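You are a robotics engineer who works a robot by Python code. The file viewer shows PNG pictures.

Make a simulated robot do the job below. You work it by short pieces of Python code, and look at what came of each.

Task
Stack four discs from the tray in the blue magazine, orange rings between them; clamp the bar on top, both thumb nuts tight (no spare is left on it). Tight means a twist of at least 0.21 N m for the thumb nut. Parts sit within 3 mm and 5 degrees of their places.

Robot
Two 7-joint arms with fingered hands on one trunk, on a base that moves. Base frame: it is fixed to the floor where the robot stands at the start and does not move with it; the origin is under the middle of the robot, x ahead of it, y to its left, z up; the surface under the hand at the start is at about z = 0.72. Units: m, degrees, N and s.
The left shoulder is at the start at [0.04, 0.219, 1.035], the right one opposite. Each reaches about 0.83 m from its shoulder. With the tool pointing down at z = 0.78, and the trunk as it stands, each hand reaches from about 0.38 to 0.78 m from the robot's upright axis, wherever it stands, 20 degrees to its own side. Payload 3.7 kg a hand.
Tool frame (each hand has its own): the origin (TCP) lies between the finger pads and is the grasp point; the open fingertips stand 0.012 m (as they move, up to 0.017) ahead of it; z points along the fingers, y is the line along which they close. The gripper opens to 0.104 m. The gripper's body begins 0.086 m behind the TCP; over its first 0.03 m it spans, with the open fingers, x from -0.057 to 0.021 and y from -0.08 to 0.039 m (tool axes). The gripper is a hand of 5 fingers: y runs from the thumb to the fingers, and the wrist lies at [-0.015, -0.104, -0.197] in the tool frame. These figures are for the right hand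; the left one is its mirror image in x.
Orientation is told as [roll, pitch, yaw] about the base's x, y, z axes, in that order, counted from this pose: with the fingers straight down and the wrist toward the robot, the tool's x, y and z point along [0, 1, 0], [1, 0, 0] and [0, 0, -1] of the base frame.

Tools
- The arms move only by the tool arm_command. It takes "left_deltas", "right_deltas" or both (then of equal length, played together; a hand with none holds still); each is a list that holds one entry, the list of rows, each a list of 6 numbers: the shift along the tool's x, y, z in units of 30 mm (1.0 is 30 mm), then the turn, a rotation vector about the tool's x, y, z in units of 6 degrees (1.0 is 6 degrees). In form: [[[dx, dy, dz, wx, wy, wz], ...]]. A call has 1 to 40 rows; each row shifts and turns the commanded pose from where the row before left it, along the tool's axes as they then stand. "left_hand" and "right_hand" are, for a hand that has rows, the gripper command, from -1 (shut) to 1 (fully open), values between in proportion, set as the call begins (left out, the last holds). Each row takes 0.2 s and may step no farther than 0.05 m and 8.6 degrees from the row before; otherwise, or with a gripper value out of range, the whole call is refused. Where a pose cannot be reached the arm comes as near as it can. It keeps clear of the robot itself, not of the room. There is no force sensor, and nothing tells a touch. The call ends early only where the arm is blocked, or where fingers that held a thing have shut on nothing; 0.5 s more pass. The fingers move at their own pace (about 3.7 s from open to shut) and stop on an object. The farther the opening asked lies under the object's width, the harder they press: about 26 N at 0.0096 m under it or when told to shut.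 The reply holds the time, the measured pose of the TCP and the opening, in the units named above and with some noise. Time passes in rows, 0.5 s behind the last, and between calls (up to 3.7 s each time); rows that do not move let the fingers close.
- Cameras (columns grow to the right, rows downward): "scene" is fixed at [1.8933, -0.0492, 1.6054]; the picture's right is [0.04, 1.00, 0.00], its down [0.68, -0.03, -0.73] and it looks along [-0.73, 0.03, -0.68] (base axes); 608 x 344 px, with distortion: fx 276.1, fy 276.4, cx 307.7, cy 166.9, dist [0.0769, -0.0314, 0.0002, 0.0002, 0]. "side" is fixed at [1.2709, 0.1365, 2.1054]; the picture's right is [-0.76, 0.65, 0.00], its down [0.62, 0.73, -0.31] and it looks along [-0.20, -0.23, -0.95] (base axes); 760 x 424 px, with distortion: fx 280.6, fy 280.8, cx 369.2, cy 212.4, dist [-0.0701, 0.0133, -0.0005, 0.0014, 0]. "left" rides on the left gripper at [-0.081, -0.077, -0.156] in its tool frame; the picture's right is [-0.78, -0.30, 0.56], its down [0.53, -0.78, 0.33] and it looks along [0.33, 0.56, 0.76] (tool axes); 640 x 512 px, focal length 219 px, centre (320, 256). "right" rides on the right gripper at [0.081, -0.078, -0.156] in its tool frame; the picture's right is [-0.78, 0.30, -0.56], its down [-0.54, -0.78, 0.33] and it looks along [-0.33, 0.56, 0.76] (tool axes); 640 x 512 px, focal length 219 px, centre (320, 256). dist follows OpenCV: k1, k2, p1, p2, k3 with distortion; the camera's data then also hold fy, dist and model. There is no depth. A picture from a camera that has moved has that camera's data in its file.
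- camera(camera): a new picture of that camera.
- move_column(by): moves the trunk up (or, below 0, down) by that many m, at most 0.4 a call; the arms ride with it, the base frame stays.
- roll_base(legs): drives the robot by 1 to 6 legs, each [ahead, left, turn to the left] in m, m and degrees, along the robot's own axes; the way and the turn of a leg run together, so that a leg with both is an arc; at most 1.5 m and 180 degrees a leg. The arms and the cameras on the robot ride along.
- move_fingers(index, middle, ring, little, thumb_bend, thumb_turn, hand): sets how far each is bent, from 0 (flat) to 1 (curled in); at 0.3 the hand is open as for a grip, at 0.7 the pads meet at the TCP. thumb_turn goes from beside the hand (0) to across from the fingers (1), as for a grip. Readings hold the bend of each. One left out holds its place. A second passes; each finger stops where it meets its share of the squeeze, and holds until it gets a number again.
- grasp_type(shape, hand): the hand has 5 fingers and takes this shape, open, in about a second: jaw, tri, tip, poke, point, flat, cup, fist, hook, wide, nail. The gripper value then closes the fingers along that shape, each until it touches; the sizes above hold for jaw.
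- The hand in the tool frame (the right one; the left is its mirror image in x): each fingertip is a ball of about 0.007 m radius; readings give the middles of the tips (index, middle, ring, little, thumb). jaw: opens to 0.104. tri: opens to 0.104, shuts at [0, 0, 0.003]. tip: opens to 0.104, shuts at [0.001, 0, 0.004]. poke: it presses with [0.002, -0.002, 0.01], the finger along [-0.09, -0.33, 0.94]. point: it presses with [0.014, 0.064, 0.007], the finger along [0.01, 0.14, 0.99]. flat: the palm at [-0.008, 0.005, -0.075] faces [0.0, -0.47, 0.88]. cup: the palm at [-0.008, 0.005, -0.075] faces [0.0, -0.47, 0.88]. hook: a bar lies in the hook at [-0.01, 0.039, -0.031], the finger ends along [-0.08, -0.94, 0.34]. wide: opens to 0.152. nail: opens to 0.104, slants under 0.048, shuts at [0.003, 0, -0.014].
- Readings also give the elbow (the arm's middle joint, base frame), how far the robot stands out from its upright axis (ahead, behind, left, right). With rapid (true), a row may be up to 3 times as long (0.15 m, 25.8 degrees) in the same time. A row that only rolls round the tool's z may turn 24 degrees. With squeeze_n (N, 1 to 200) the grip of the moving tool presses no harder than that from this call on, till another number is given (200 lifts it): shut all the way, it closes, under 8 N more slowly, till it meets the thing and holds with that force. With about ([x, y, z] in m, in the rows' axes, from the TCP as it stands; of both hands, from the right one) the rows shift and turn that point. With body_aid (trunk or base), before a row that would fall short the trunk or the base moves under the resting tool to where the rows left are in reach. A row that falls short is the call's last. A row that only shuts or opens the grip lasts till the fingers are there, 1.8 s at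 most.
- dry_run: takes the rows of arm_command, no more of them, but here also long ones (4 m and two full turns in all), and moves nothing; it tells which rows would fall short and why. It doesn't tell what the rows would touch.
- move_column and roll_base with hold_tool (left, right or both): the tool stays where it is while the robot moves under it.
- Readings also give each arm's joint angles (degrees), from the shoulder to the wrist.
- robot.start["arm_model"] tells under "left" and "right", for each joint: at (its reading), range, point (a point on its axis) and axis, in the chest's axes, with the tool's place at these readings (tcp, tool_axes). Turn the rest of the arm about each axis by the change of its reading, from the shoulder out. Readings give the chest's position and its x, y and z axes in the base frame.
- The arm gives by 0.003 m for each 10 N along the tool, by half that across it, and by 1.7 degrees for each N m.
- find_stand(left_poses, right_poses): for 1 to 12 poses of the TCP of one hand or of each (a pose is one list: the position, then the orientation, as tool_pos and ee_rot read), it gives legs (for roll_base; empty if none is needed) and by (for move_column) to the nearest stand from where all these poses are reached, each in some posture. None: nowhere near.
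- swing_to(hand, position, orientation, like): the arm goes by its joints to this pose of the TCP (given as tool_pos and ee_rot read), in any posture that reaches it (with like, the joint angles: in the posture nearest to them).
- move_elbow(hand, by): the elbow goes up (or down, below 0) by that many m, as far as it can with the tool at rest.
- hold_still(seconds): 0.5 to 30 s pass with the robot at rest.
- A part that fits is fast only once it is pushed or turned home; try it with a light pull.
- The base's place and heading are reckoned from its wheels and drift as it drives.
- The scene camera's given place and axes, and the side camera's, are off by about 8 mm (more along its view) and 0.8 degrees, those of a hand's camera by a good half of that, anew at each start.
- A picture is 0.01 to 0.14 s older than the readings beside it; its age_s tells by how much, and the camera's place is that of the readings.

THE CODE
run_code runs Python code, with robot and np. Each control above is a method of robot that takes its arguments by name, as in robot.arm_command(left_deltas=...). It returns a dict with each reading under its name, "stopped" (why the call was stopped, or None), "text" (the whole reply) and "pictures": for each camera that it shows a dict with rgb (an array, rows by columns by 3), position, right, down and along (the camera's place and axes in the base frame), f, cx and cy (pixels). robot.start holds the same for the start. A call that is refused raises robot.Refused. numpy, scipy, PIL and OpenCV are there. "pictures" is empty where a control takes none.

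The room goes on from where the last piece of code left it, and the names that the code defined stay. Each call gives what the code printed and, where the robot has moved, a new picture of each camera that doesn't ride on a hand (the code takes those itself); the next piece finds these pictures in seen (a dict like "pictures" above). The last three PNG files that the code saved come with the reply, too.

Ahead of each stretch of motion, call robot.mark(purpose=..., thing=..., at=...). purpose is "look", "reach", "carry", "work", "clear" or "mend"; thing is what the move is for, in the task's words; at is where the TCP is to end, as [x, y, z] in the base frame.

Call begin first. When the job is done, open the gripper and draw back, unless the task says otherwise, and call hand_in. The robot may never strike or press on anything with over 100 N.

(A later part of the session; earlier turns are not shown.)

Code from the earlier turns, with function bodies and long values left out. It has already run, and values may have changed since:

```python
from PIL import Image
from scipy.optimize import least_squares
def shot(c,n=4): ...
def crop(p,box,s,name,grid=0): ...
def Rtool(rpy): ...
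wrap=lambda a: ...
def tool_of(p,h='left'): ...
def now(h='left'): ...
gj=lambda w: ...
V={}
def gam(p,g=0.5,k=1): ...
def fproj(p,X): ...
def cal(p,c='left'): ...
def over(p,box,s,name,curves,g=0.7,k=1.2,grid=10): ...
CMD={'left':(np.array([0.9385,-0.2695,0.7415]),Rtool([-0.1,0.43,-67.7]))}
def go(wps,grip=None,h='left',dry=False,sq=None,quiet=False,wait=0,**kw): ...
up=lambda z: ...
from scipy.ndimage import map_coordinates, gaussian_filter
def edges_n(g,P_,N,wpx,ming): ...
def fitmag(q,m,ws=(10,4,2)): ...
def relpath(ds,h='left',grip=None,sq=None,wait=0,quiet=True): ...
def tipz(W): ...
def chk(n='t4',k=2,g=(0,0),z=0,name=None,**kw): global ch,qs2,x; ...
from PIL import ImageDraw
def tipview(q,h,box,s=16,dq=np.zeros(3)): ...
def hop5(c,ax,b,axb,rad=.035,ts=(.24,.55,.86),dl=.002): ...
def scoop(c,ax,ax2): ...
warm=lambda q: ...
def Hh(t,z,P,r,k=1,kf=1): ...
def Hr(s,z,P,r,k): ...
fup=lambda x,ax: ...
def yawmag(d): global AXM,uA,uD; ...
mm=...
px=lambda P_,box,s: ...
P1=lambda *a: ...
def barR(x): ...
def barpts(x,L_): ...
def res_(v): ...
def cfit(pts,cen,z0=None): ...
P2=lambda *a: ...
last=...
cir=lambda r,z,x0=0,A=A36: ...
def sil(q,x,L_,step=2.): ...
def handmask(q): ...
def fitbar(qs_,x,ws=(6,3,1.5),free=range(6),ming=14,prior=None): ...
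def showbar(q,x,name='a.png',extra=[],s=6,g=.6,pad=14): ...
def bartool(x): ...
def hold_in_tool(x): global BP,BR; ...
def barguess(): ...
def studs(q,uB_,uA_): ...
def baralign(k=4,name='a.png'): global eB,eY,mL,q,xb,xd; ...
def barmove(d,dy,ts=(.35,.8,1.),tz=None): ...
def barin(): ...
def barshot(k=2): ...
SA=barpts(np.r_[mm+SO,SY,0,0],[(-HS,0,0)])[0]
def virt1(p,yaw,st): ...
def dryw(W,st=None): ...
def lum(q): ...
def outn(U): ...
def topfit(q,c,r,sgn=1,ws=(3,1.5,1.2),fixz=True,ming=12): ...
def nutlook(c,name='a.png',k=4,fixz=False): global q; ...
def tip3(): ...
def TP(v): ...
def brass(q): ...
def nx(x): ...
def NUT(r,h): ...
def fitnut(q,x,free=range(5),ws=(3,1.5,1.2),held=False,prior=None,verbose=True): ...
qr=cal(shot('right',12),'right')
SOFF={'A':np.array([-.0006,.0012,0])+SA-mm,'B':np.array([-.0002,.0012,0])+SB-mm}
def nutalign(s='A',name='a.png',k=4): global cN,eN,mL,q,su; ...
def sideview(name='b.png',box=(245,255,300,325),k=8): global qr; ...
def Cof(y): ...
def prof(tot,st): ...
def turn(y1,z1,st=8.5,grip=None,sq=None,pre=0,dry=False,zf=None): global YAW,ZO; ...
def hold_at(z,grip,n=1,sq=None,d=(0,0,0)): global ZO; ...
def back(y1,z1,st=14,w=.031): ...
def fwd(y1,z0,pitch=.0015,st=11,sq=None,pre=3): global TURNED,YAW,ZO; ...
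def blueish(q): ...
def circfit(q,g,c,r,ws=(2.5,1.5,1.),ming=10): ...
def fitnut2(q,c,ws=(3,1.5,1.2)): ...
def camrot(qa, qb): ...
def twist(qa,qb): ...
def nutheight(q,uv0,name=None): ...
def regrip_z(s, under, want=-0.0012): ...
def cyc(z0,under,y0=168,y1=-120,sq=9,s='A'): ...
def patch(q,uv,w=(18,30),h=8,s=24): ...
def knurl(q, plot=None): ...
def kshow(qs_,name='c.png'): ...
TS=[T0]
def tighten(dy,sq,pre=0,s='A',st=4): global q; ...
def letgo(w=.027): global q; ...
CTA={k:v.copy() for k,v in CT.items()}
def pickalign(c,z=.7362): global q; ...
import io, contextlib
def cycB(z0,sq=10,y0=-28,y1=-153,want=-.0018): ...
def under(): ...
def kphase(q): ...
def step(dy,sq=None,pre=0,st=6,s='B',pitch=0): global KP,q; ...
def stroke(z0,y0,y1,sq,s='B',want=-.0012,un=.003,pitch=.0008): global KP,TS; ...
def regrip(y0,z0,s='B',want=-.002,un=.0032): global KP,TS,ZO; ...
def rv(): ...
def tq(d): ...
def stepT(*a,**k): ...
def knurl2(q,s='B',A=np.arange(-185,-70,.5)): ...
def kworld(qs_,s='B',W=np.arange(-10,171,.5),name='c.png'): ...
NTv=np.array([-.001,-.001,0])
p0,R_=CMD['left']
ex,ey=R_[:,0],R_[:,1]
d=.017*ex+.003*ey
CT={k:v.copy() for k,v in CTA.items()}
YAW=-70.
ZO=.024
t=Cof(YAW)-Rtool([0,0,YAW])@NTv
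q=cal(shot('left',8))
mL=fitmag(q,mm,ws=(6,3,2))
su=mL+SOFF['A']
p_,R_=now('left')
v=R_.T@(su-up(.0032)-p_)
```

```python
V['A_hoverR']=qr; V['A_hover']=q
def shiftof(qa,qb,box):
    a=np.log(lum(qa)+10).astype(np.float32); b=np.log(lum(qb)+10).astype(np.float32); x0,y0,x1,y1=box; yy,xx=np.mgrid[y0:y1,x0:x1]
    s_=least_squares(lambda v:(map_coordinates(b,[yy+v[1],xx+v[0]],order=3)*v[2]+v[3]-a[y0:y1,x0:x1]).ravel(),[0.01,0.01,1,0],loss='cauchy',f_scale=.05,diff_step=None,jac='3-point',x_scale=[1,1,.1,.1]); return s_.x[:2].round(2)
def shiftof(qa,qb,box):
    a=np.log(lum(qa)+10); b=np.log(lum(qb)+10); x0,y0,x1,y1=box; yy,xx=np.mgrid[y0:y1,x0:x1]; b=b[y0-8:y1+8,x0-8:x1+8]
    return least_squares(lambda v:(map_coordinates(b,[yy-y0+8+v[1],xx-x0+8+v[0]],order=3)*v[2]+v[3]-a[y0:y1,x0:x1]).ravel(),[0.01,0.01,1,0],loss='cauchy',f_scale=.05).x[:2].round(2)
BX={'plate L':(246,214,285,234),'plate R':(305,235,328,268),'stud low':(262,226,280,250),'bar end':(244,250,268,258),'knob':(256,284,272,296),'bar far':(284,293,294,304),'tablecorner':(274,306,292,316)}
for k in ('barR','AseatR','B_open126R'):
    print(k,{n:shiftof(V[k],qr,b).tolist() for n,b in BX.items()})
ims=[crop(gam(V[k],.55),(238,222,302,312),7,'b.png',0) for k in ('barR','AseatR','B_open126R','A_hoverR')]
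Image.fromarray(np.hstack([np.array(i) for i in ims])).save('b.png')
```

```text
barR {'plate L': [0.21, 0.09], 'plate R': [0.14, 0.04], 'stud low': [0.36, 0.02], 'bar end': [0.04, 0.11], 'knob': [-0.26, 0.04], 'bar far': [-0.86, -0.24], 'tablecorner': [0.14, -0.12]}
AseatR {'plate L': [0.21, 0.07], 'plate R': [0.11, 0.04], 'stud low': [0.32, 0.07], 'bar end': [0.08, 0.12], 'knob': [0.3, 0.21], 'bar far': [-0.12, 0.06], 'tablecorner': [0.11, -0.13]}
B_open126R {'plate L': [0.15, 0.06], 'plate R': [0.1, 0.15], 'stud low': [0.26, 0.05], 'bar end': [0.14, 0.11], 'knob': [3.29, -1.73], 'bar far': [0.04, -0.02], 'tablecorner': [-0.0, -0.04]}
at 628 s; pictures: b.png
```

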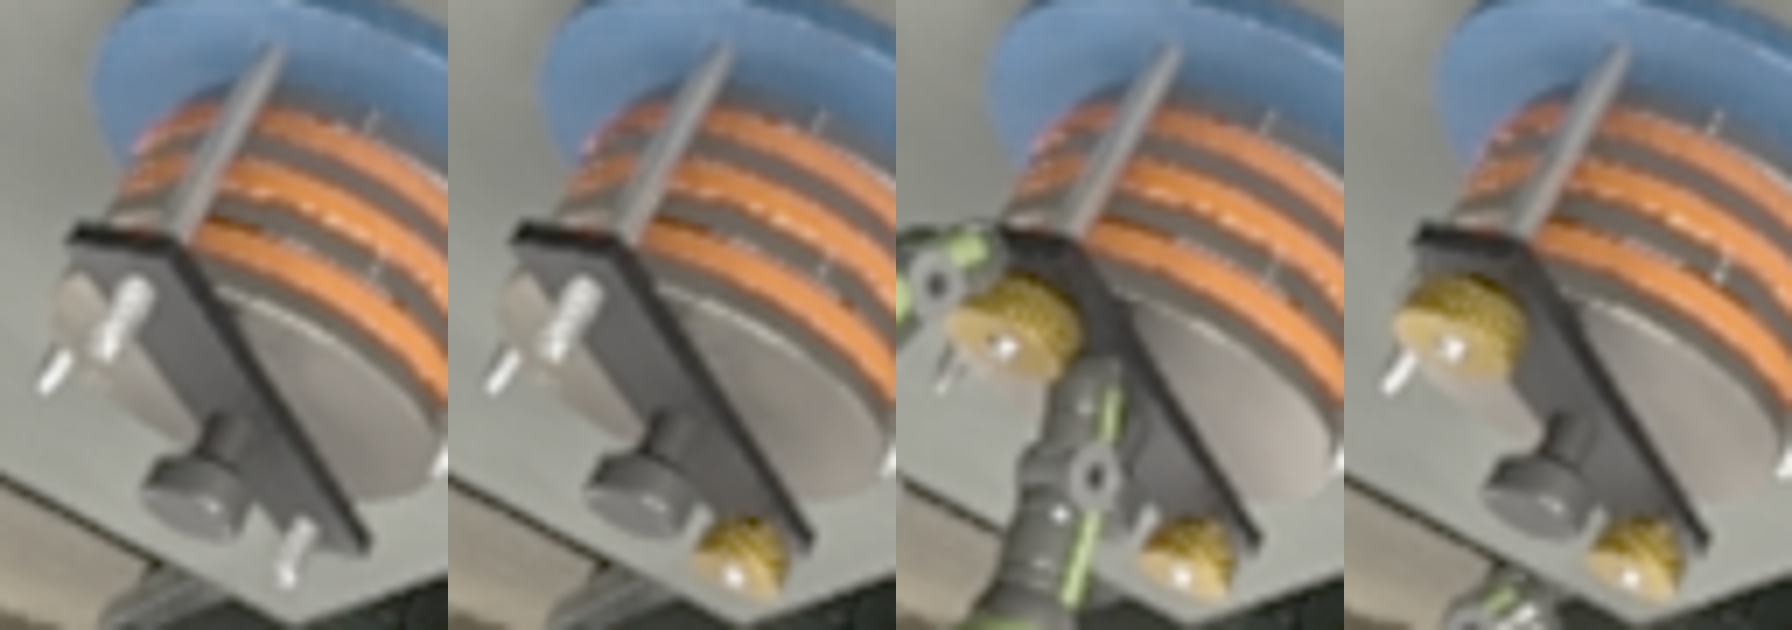

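```python
R_=CMD['left'][1]
for k in CT: CT[k]=CT[k]+R_@[0,.0008,0]
ZO=-.0015; d=Cof(YAW)+up(ZO)-R_@NTv-CMD['left'][0]
relpath([d*[a,a,b] for a,b in((.6,.3),(1,.65),(1,.9),(1,1))])
def studpx(q,s):
    with contextlib.redirect_stdout(io.StringIO()): c=knurl2(q,s)
    return c
def nutin(q,s):
    p_,R_=now('left'); return R_.T@(studpx(q,s)-p_)
q=cal(shot('left',8)); V['A_pre']=q; TS=[q]; KP=kphase(q)[0]; RV0=rv(); print((nutin(q,'A')*1e3).round(1),RV0)
crop(gam(q,.7),(295,255,375,335),12,'a.png',10)
```

```text
!! left joints allow a turn about the tool's z of [80.0, -260.0]
  rows 4 err mm [0.4 0.3 2.1] deg(tool) [-0.08  0.12 -0.17] w 0.0346
[-0.1  1.1 -0.8] [-0.0756  0.1202 -0.1711]
at 630 s; pictures: scene, side, a.png
```

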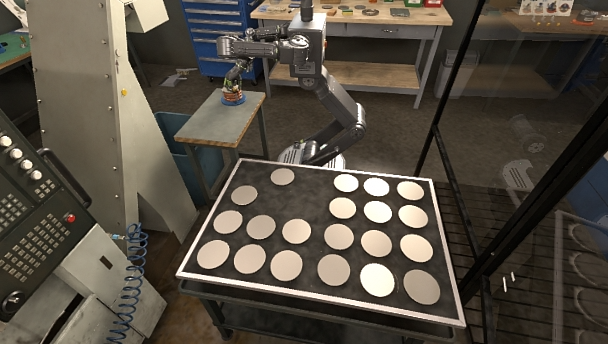

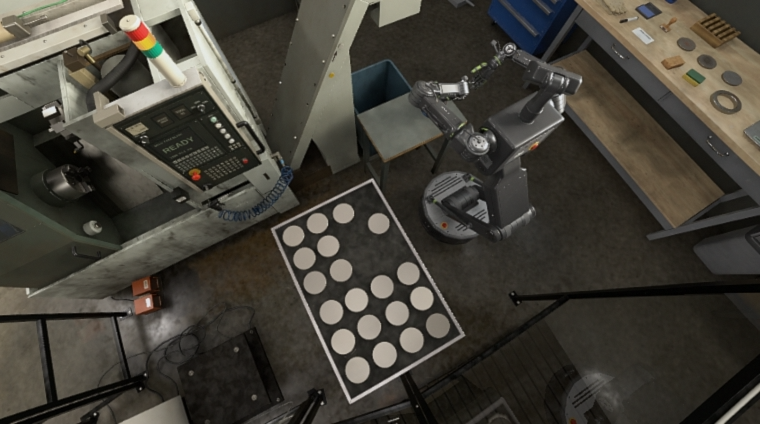

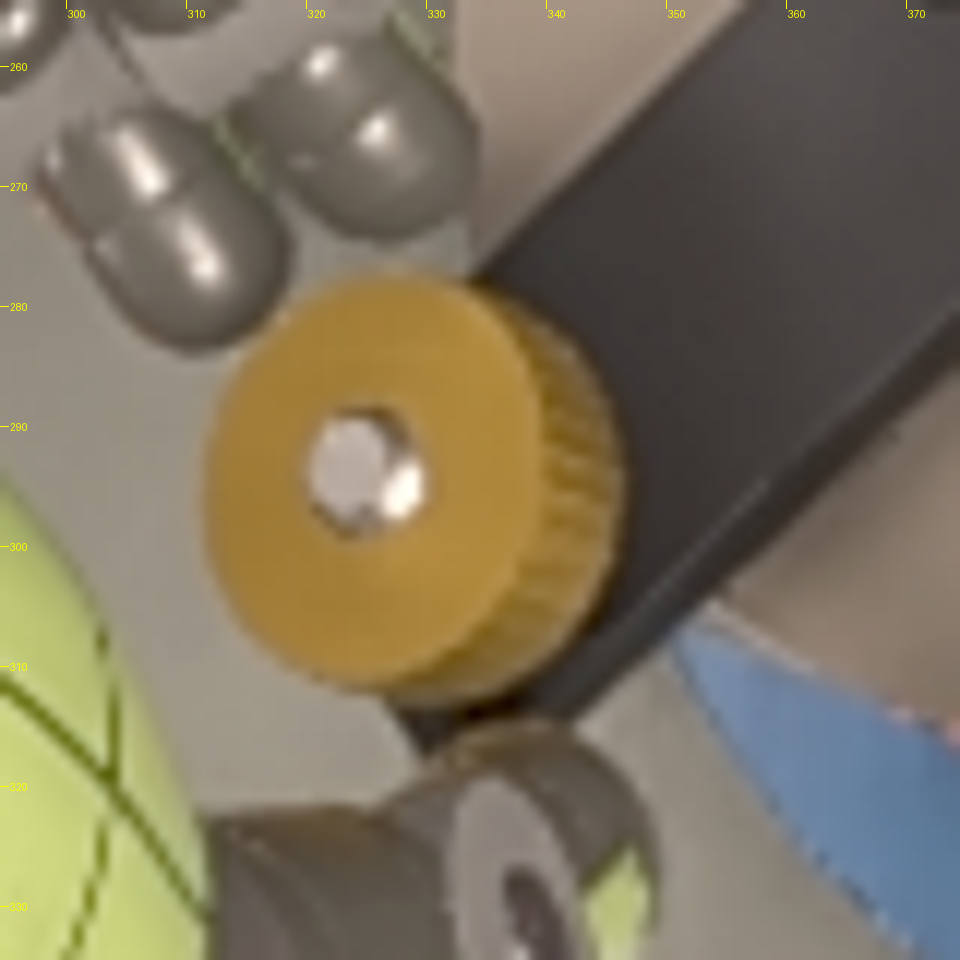

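```python
ZO-=.0015
robot.mark(purpose="work",thing="thumb nut",at=(SA-up(.006)).tolist())
stepT(14,sq=26,pre=4,st=7,s='A')
for i in range(2):
    stepT(8,s='A')
    if abs(nutin(q,'A')[0])>.003: break
kworld(TS,'A',W=np.arange(60,241,.5))
```

```text
t 631.9 yaw -84.0 hand turned 13.9  nut turned -0.7 (mod 11.25) amp 3.6 twist -0.27 nut in tool [-3.  -1.  -2.3] w 0.0169 [[-10.9, 15.6], [10.7, 13.3], [-2.0, -17.4]]
      give [ 0.06  0.23 -0.1 ] -> about -0.01 N m
t 633.0 yaw -92.0 hand turned 7.7  nut turned -0.9 (mod 11.25) amp 2.8 twist -0.59 nut in tool [-2.1 -0.6 -2.5] w 0.0172 [[-8.0, 17.5], [10.8, 14.3], [-2.5, -16.8]]
      give [-0.03  0.01 -0.42] -> about 0.25 N m
t 634.1 yaw -100.0 hand turned 7.6  nut turned 8.3 (mod 11.25) amp 2.5 twist -0.96 nut in tool [-3.5 -1.3 -2. ] w 0.0167 [[-11.0, 16.2], [8.2, 14.4], [-1.9, -18.0]]
      give [ 0.12  0.28 -0.79] -> about 0.38 N m
[115.5 127.  138.5 152.  165.  176.5 188.  199.5]
[ 91.  117.5 128.  140.5 154.5 166.  177.  188.5]
[ 84.5  93.5 118.5 129.5 143.5 156.  167.5 178.5]
[ 75.  101.5 113.  123.  136.  150.  161.  173. ]
at 634 s; pictures: scene, side, a.png, c.png
```

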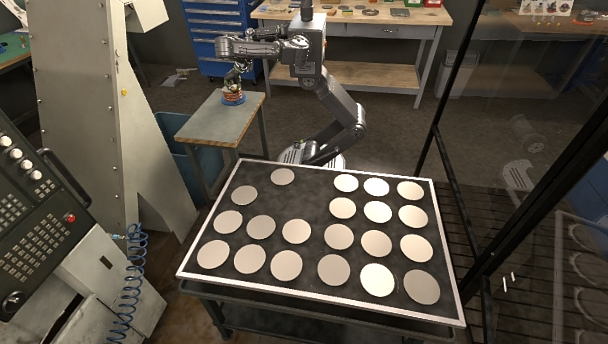

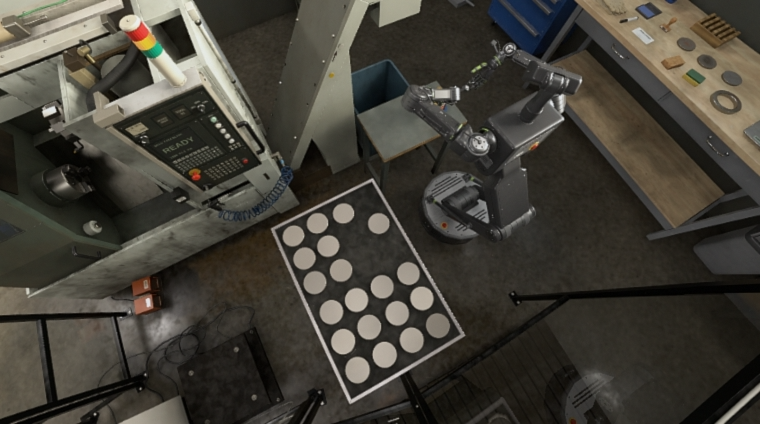

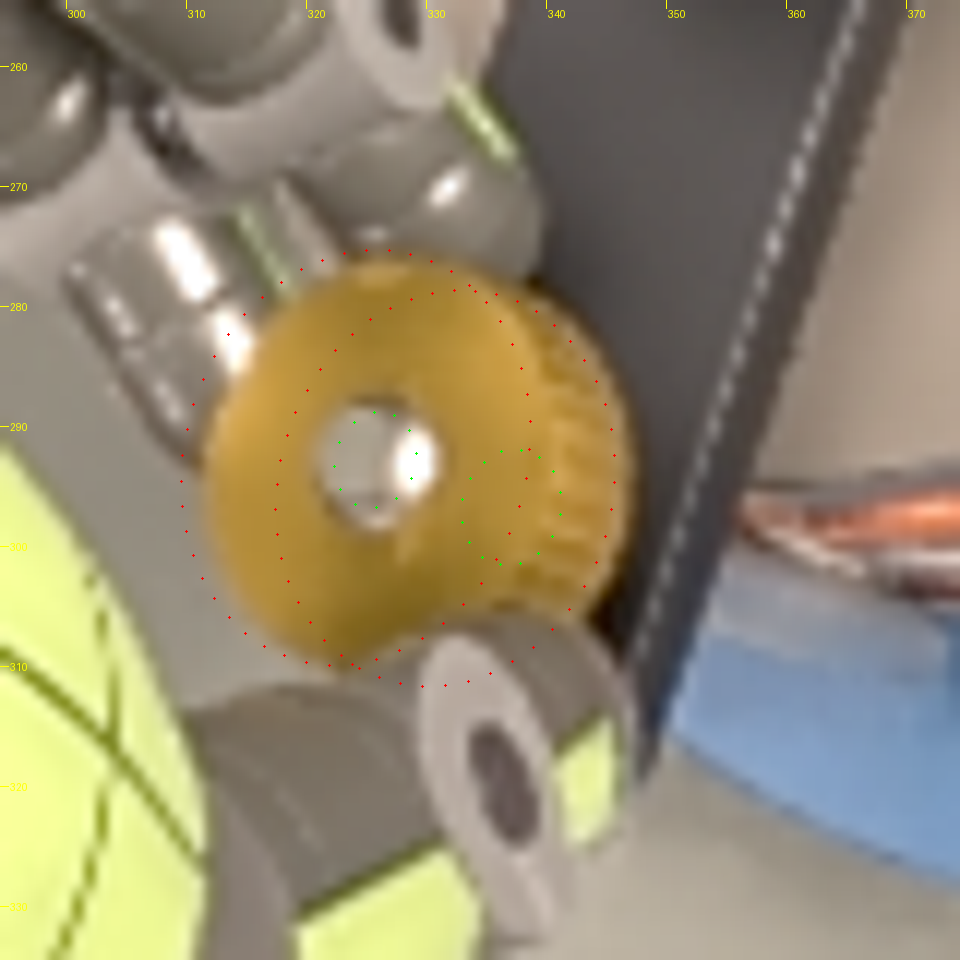

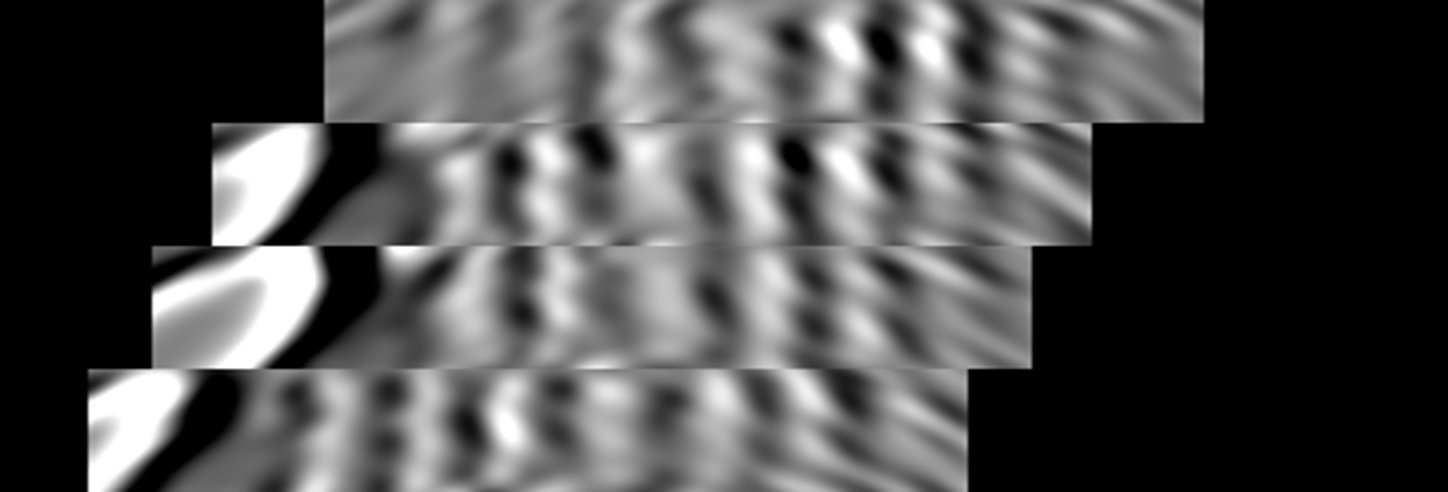

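```python
stepT(8,s='A')
V['A_loaded']=q
letgo(.031); V['A_free']=q; TS.append(q)
print((nutin(q,'A')*1e3).round(1))
kworld(TS,'A',W=np.arange(60,241,.5))
a_,b_=camrot(V['A_loaded'],q); im=Image.fromarray(gam(q,.7)).resize((1280,1024)); d_=ImageDraw.Draw(im)
for u,v in zip(a_,b_):
    if np.linalg.norm(u-v)<12: d_.line([tuple(u*2),tuple(u*2+(v-u)*6)],fill='red')
im.save('b.png')
```

```text
t 635.2 yaw -108.0 hand turned 8.4  nut turned 6.1 (mod 11.25) amp 2.6 twist -0.59 nut in tool [-3.4 -7.  -0.6] w 0.0121 [[-8.1, 10.8], [8.0, 10.2], [10.5, 6.2]]
      give [-0.41  0.41 -0.42] -> about 0.10 N m
  !! left joints allow a turn about the tool's z of [50.0, -300.0]
  rows 1 err mm [ 0.8 -0.   3.2] deg(tool) [-0.08  0.16 -0.24] w 0.0322
   spring back by readings (tool axes): deg [ 0.41 -0.37  0.35] mm [-2.3 -5.8 -0.3]
   camera turned (tool axes, deg; +z clockwise) [ 0.44 -0.26  0.45] 71 0.18
   ridges 28.5 amp 2.7 ridge at 1.3 deg (period 11.2)
   ridges 29.0 amp 2.2 ridge at 0.8 deg (period 11.2)
[[-0.0094, 0.023, 0.0041], [0.0084, 0.023, 0.0042], [0.0001, -0.0234, 0.0021]]
[ 0.9  1.5 -1.3]
[115.5 127.  138.5 152.  165.  176.5 188.  199.5]
[ 91.  117.5 128.  140.5 154.5 166.  177.  188.5]
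[ 84.5  93.5 118.5 129.5 143.5 156.  167.5 178.5]
[ 75.  101.5 113.  123.  136.  150.  161.  173. ]
[ 69.   83.   96.  107.  117.5 129.5 142.5 155.  167.5]
[ 69.   84.5  96.  107.  117.5 129.5 142.  155.  167.5]
at 637 s; pictures: scene, side, a.png, c.png, b.png
```

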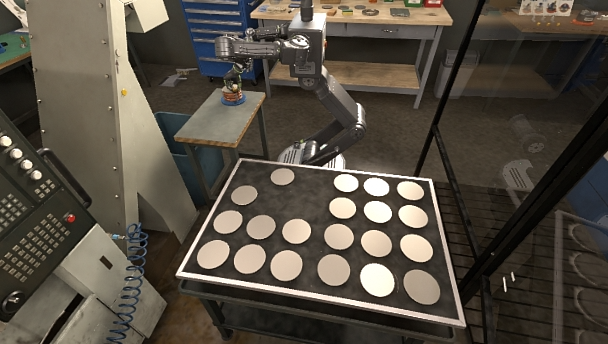

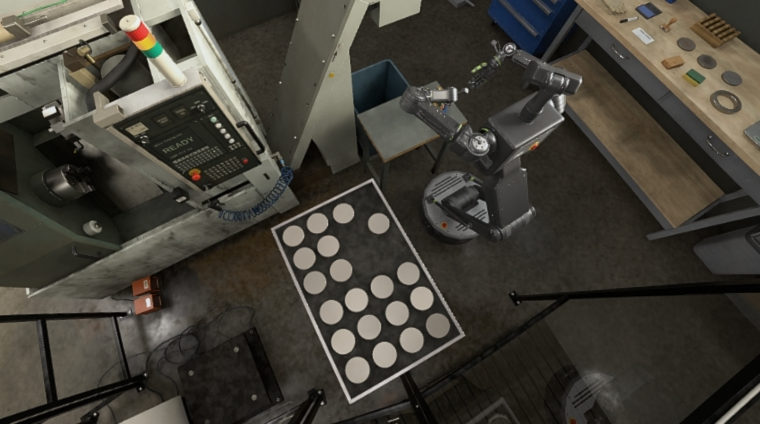

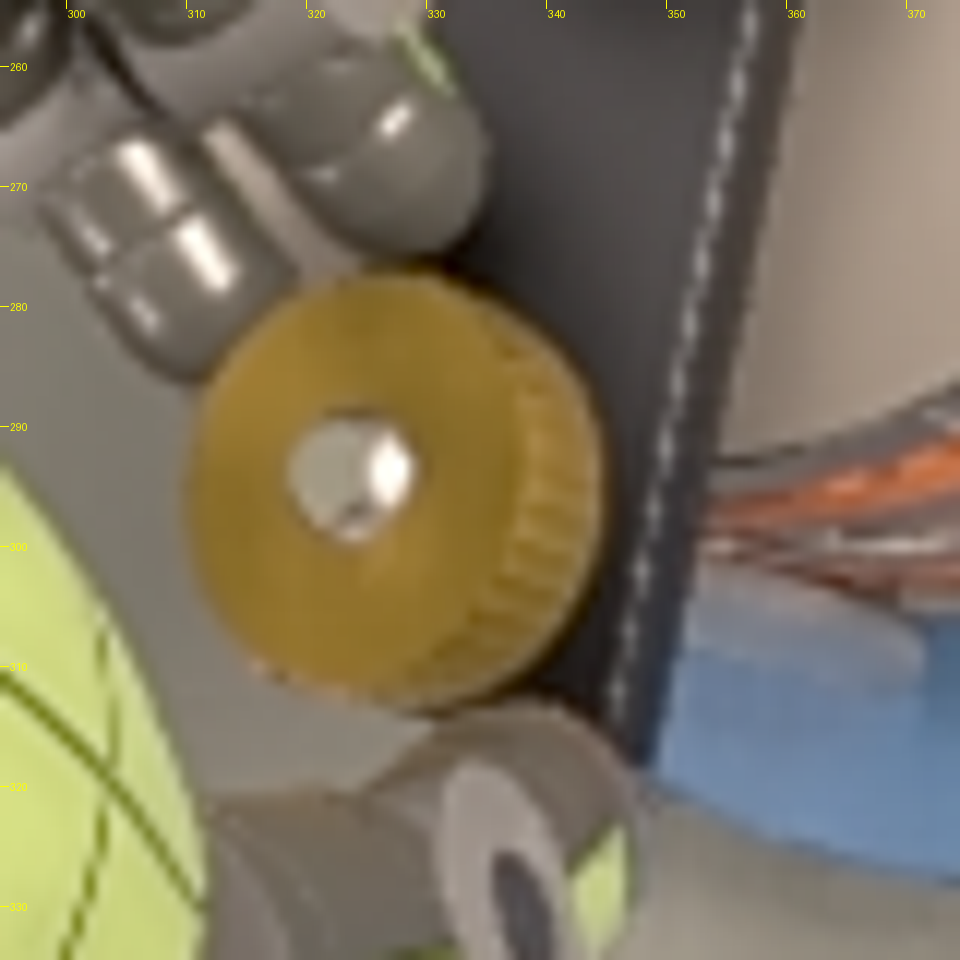

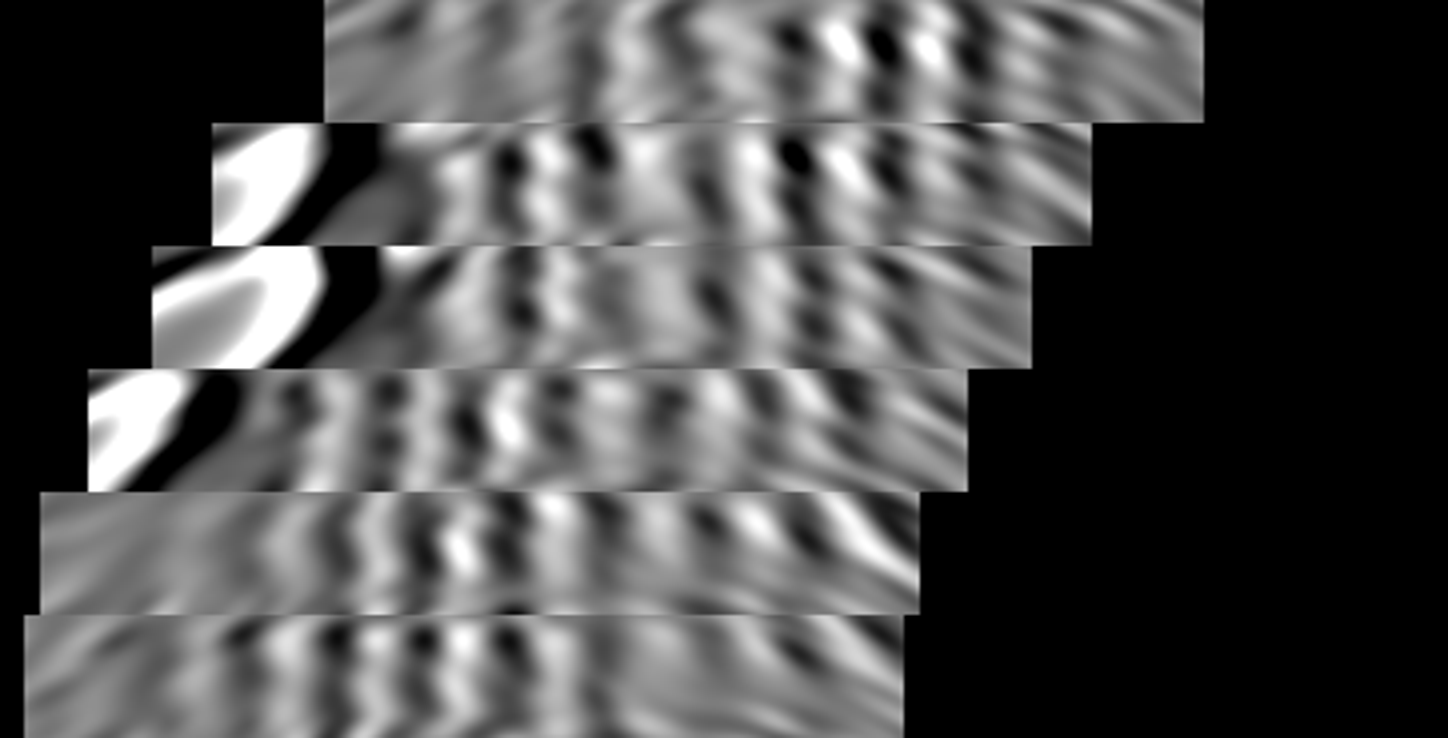

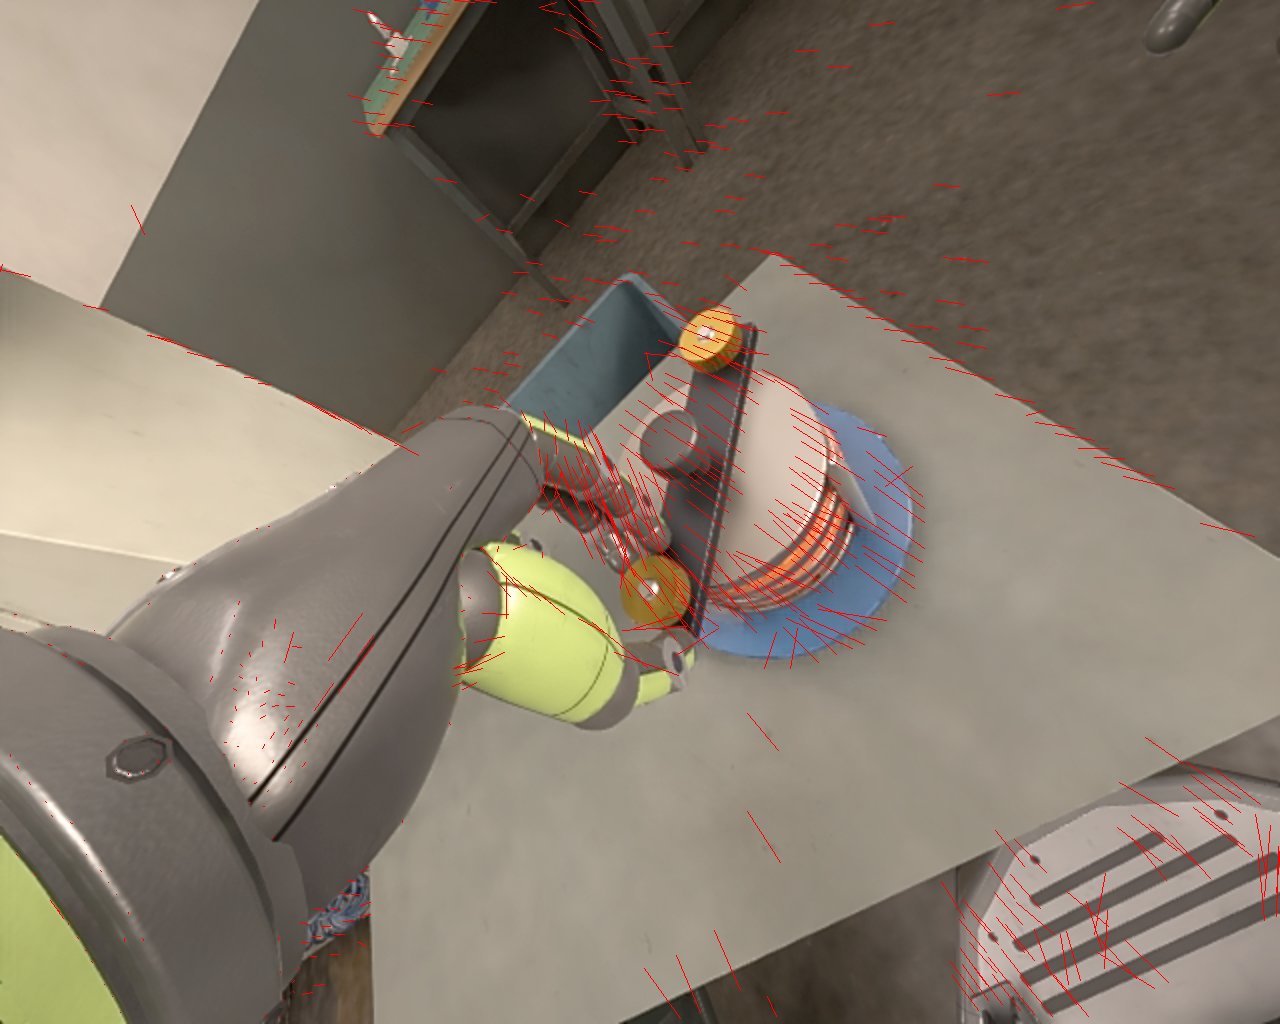

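```python
NTv=np.array([-.0002,-.0005,0])
robot.mark(purpose="work",thing="thumb nut",at=(SA-up(.005)).tolist())
regrip(-62,ZO,s='A',want=-.0008); v=nutin(q,'A'); print((v*1e3).round(1)); V['A_pre2']=q
def state(tag):
    global q
    q=cal(shot('left',6))
    with contextlib.redirect_stdout(io.StringIO()): m_=fitmag(q,mm,ws=(6,3,2))
    p_,R_=now('left'); print(tag,'cmd z %.1f'%(ZO*1e3),'reading z-cmd %.1f'%((p_[2]-CMD['left'][0][2])*1e3),'hand over plate %.1f'%((p_[2]-m_[2])*1e3),'nut px',fproj(q,studpx(q,'A')).round(2),'w',last['left_gripper_width'],(np.array(last['left_fingertips'])[[0,1,4]]*1e3).round(1).tolist()); return q,cal(shot('right',6),'right')
with contextlib.redirect_stdout(io.StringIO()): hold_at(ZO,-1,n=3,sq=13)
Z0=ZO; P0=state('gripped')
with contextlib.redirect_stdout(io.StringIO()): relpath([(0,0,-.0025),(0,0,-.005),(0,0,-.007)]); ZO-=.007
P1_=state('pressed')
print('hand in the right picture moved px',shiftof(P0[1],P1_[1],(235,310,300,345)),' magazine',shiftof(P0[1],P1_[1],BX['plate L']))
ims=[crop(gam(z_[0],.7),(295,255,375,335),8,'a.png',10) for z_ in (P0,P1_)]; Image.fromarray(np.hstack([np.array(i) for i in ims])).save('a.png')
ims=[crop(gam(z_[1],.6),(245,275,305,345),10,'b.png',10) for z_ in (P0,P1_)]; Image.fromarray(np.hstack([np.array(i) for i in ims])).save('b.png')
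```

```text
open: nut in tool [-1.1 -1.7 -0.8] phase -1.2 amp 3.7 twist -0.57
[ 0.7  0.9 -0.8]
gripped cmd z -3.0 reading z-cmd 1.5 hand over plate 85.1 nut px [[323.25 293.59]] w 0.0191 [[-9.3, 15.3, 4.3], [8.5, 14.9, 3.8], [-0.1, -17.7, 2.8]]
pressed cmd z -10.0 reading z-cmd 8.3 hand over plate 83.0 nut px [[321.69 293.83]] w 0.0195 [[-9.3, 15.3, 4.3], [8.5, 14.9, 3.8], [0.8, -19.8, 3.0]]
hand in the right picture moved px [-0.13 -0.17]  magazine [-0.27 -0.23]
at 641 s; pictures: scene, side, a.png, b.png
```

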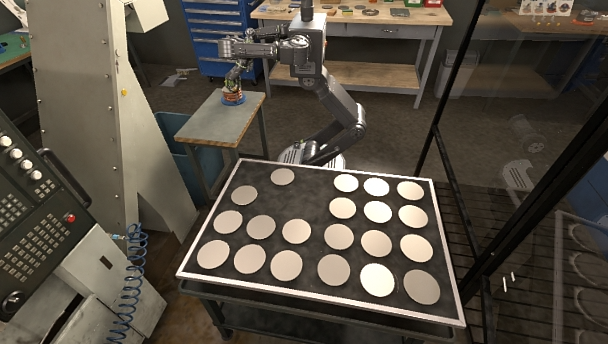

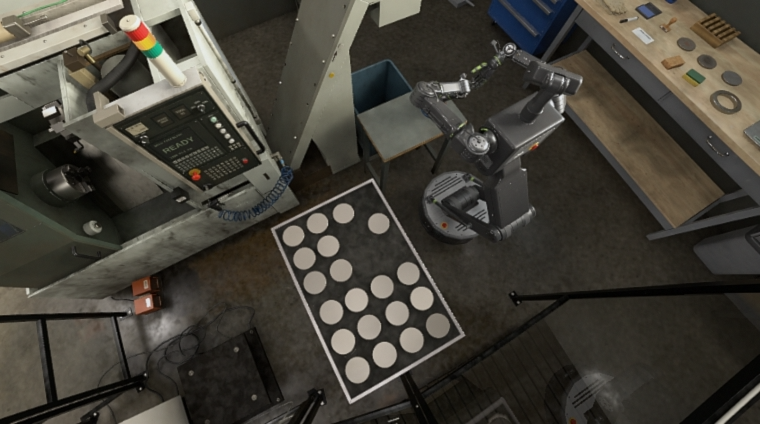

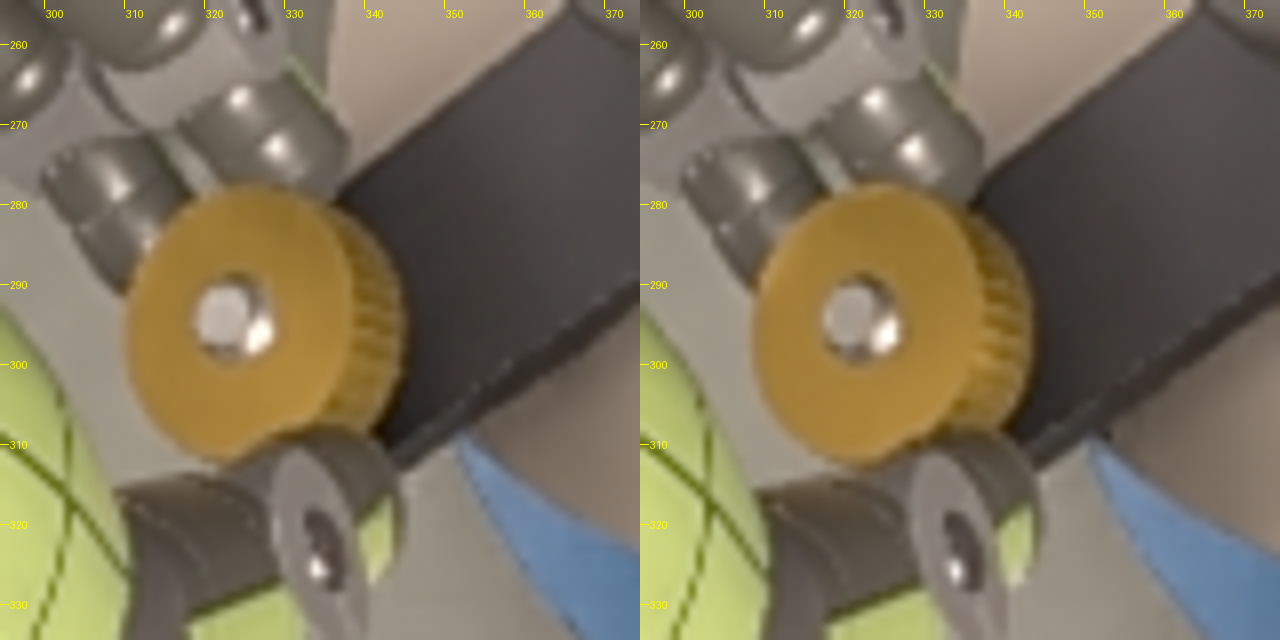

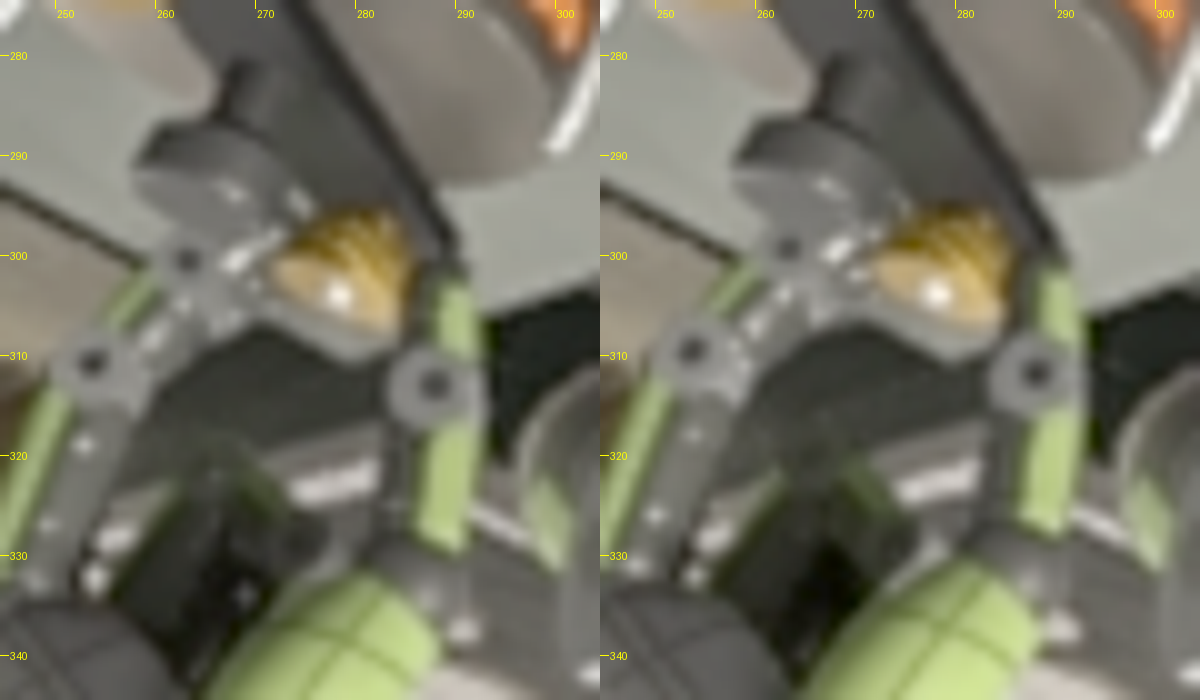

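```python
with contextlib.redirect_stdout(io.StringIO()): relpath([(0,0,.004),(0,0,.008),(0,0,.0108)]); ZO+=.0108
P2_=state('pulled')
print('magazine',shiftof(P0[1],P2_[1],BX['plate L']),shiftof(P0[1],P2_[1],BX['plate R']),shiftof(P0[1],P2_[1],BX['bar end']))
ims=[crop(gam(z_[0],.7),(295,255,375,335),7,'a.png',10) for z_ in (P0,P1_,P2_)]; Image.fromarray(np.hstack([np.array(i) for i in ims])).save('a.png')
ims=[crop(gam(z_[1],.6),(245,275,305,345),9,'b.png',10) for z_ in (P0,P1_,P2_)]; Image.fromarray(np.hstack([np.array(i) for i in ims])).save('b.png')
```

```text
pulled cmd z 0.8 reading z-cmd 0.1 hand over plate 85.6 nut px [[323.19 294.06]] w 0.0187 [[-9.6, 16.3, 3.7], [8.5, 14.9, 3.8], [0.1, -17.8, 3.4]]
magazine [0.28 0.21] [0.27 0.08] [0.22 0.24]
at 642 s; pictures: scene, side, a.png, b.png
```

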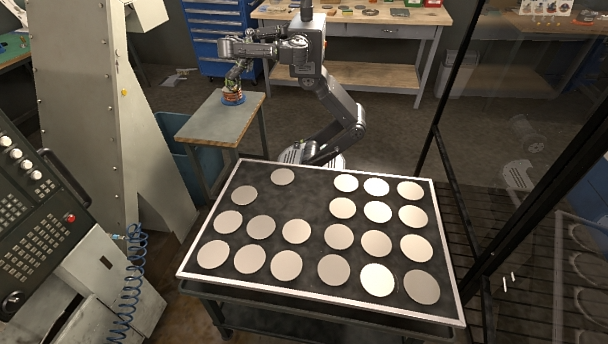

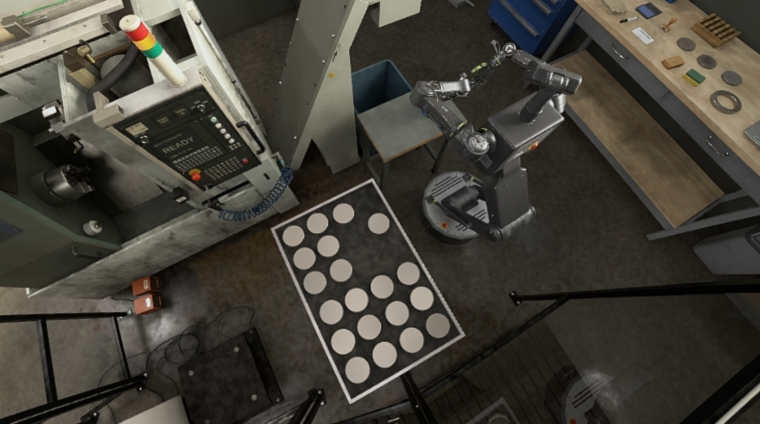

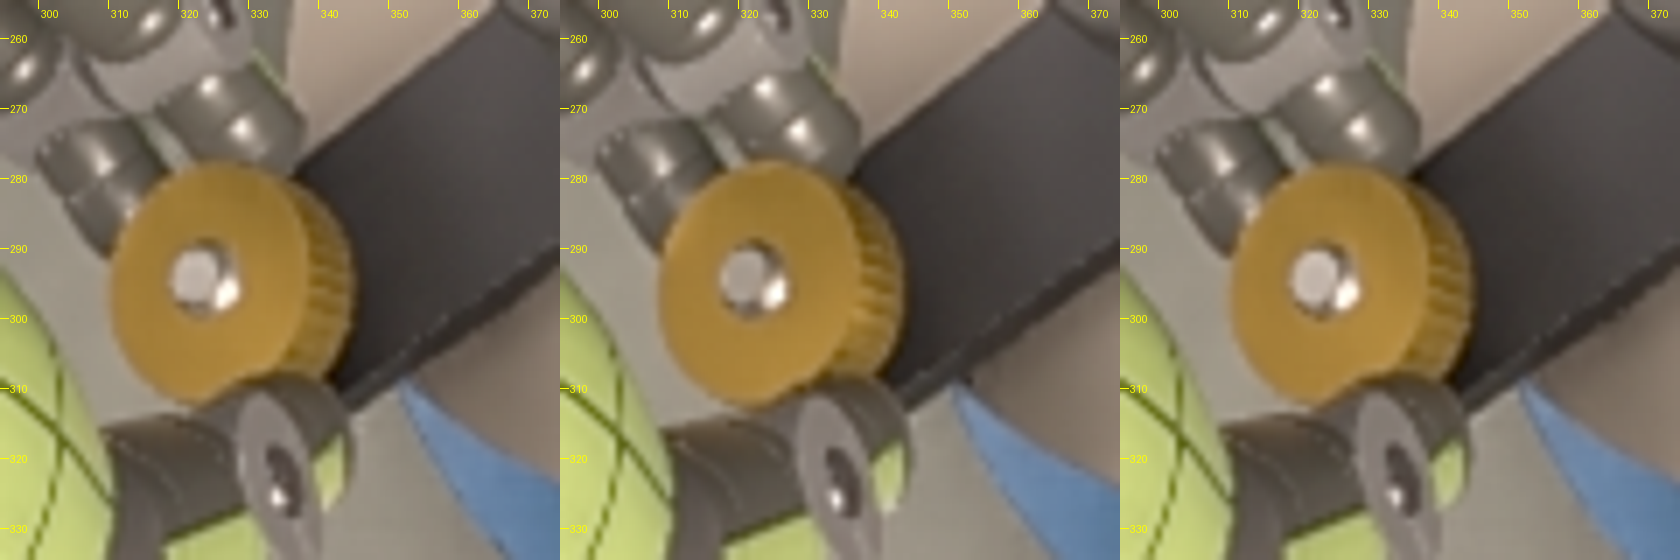

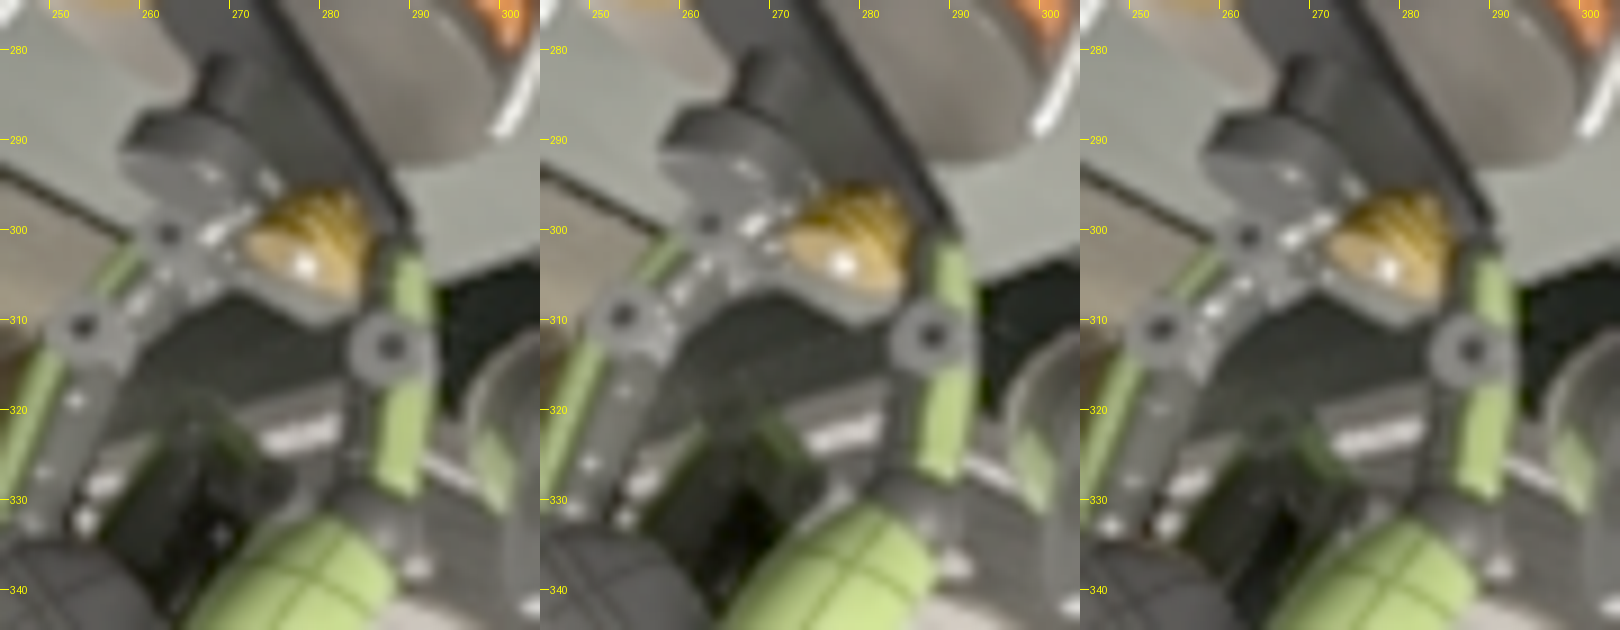

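```python
with contextlib.redirect_stdout(io.StringIO()): relpath([(0,0,.0015),(0,0,.003)]); ZO+=.003
P3_=state('pulled')
print('magazine',shiftof(P0[1],P3_[1],BX['plate L']),shiftof(P0[1],P3_[1],BX['plate R']),shiftof(P0[1],P3_[1],BX['bar end']),'table',[shiftof(P0[1],z_[1],(222,282,250,300)) for z_ in (P1_,P2_,P3_)])
ims=[crop(gam(z_[0],.7),(295,255,375,335),7,'a.png',10) for z_ in (P0,P2_,P3_)]; Image.fromarray(np.hstack([np.array(i) for i in ims])).save('a.png')
```

```text
pulled cmd z 3.8 reading z-cmd -0.6 hand over plate 87.7 nut px [[324.4  294.08]] w 0.019 [[-9.6, 16.3, 3.7], [9.5, 17.6, 4.2], [0.1, -17.8, 3.4]]
magazine [0.08 0.06] [0.2  0.09] [0.16 0.03] table [array([ 0.02, -0.02]), array([-0.1 , -0.01]), array([-0.02, -0.01])]
at 643 s; pictures: scene, side, a.png
```

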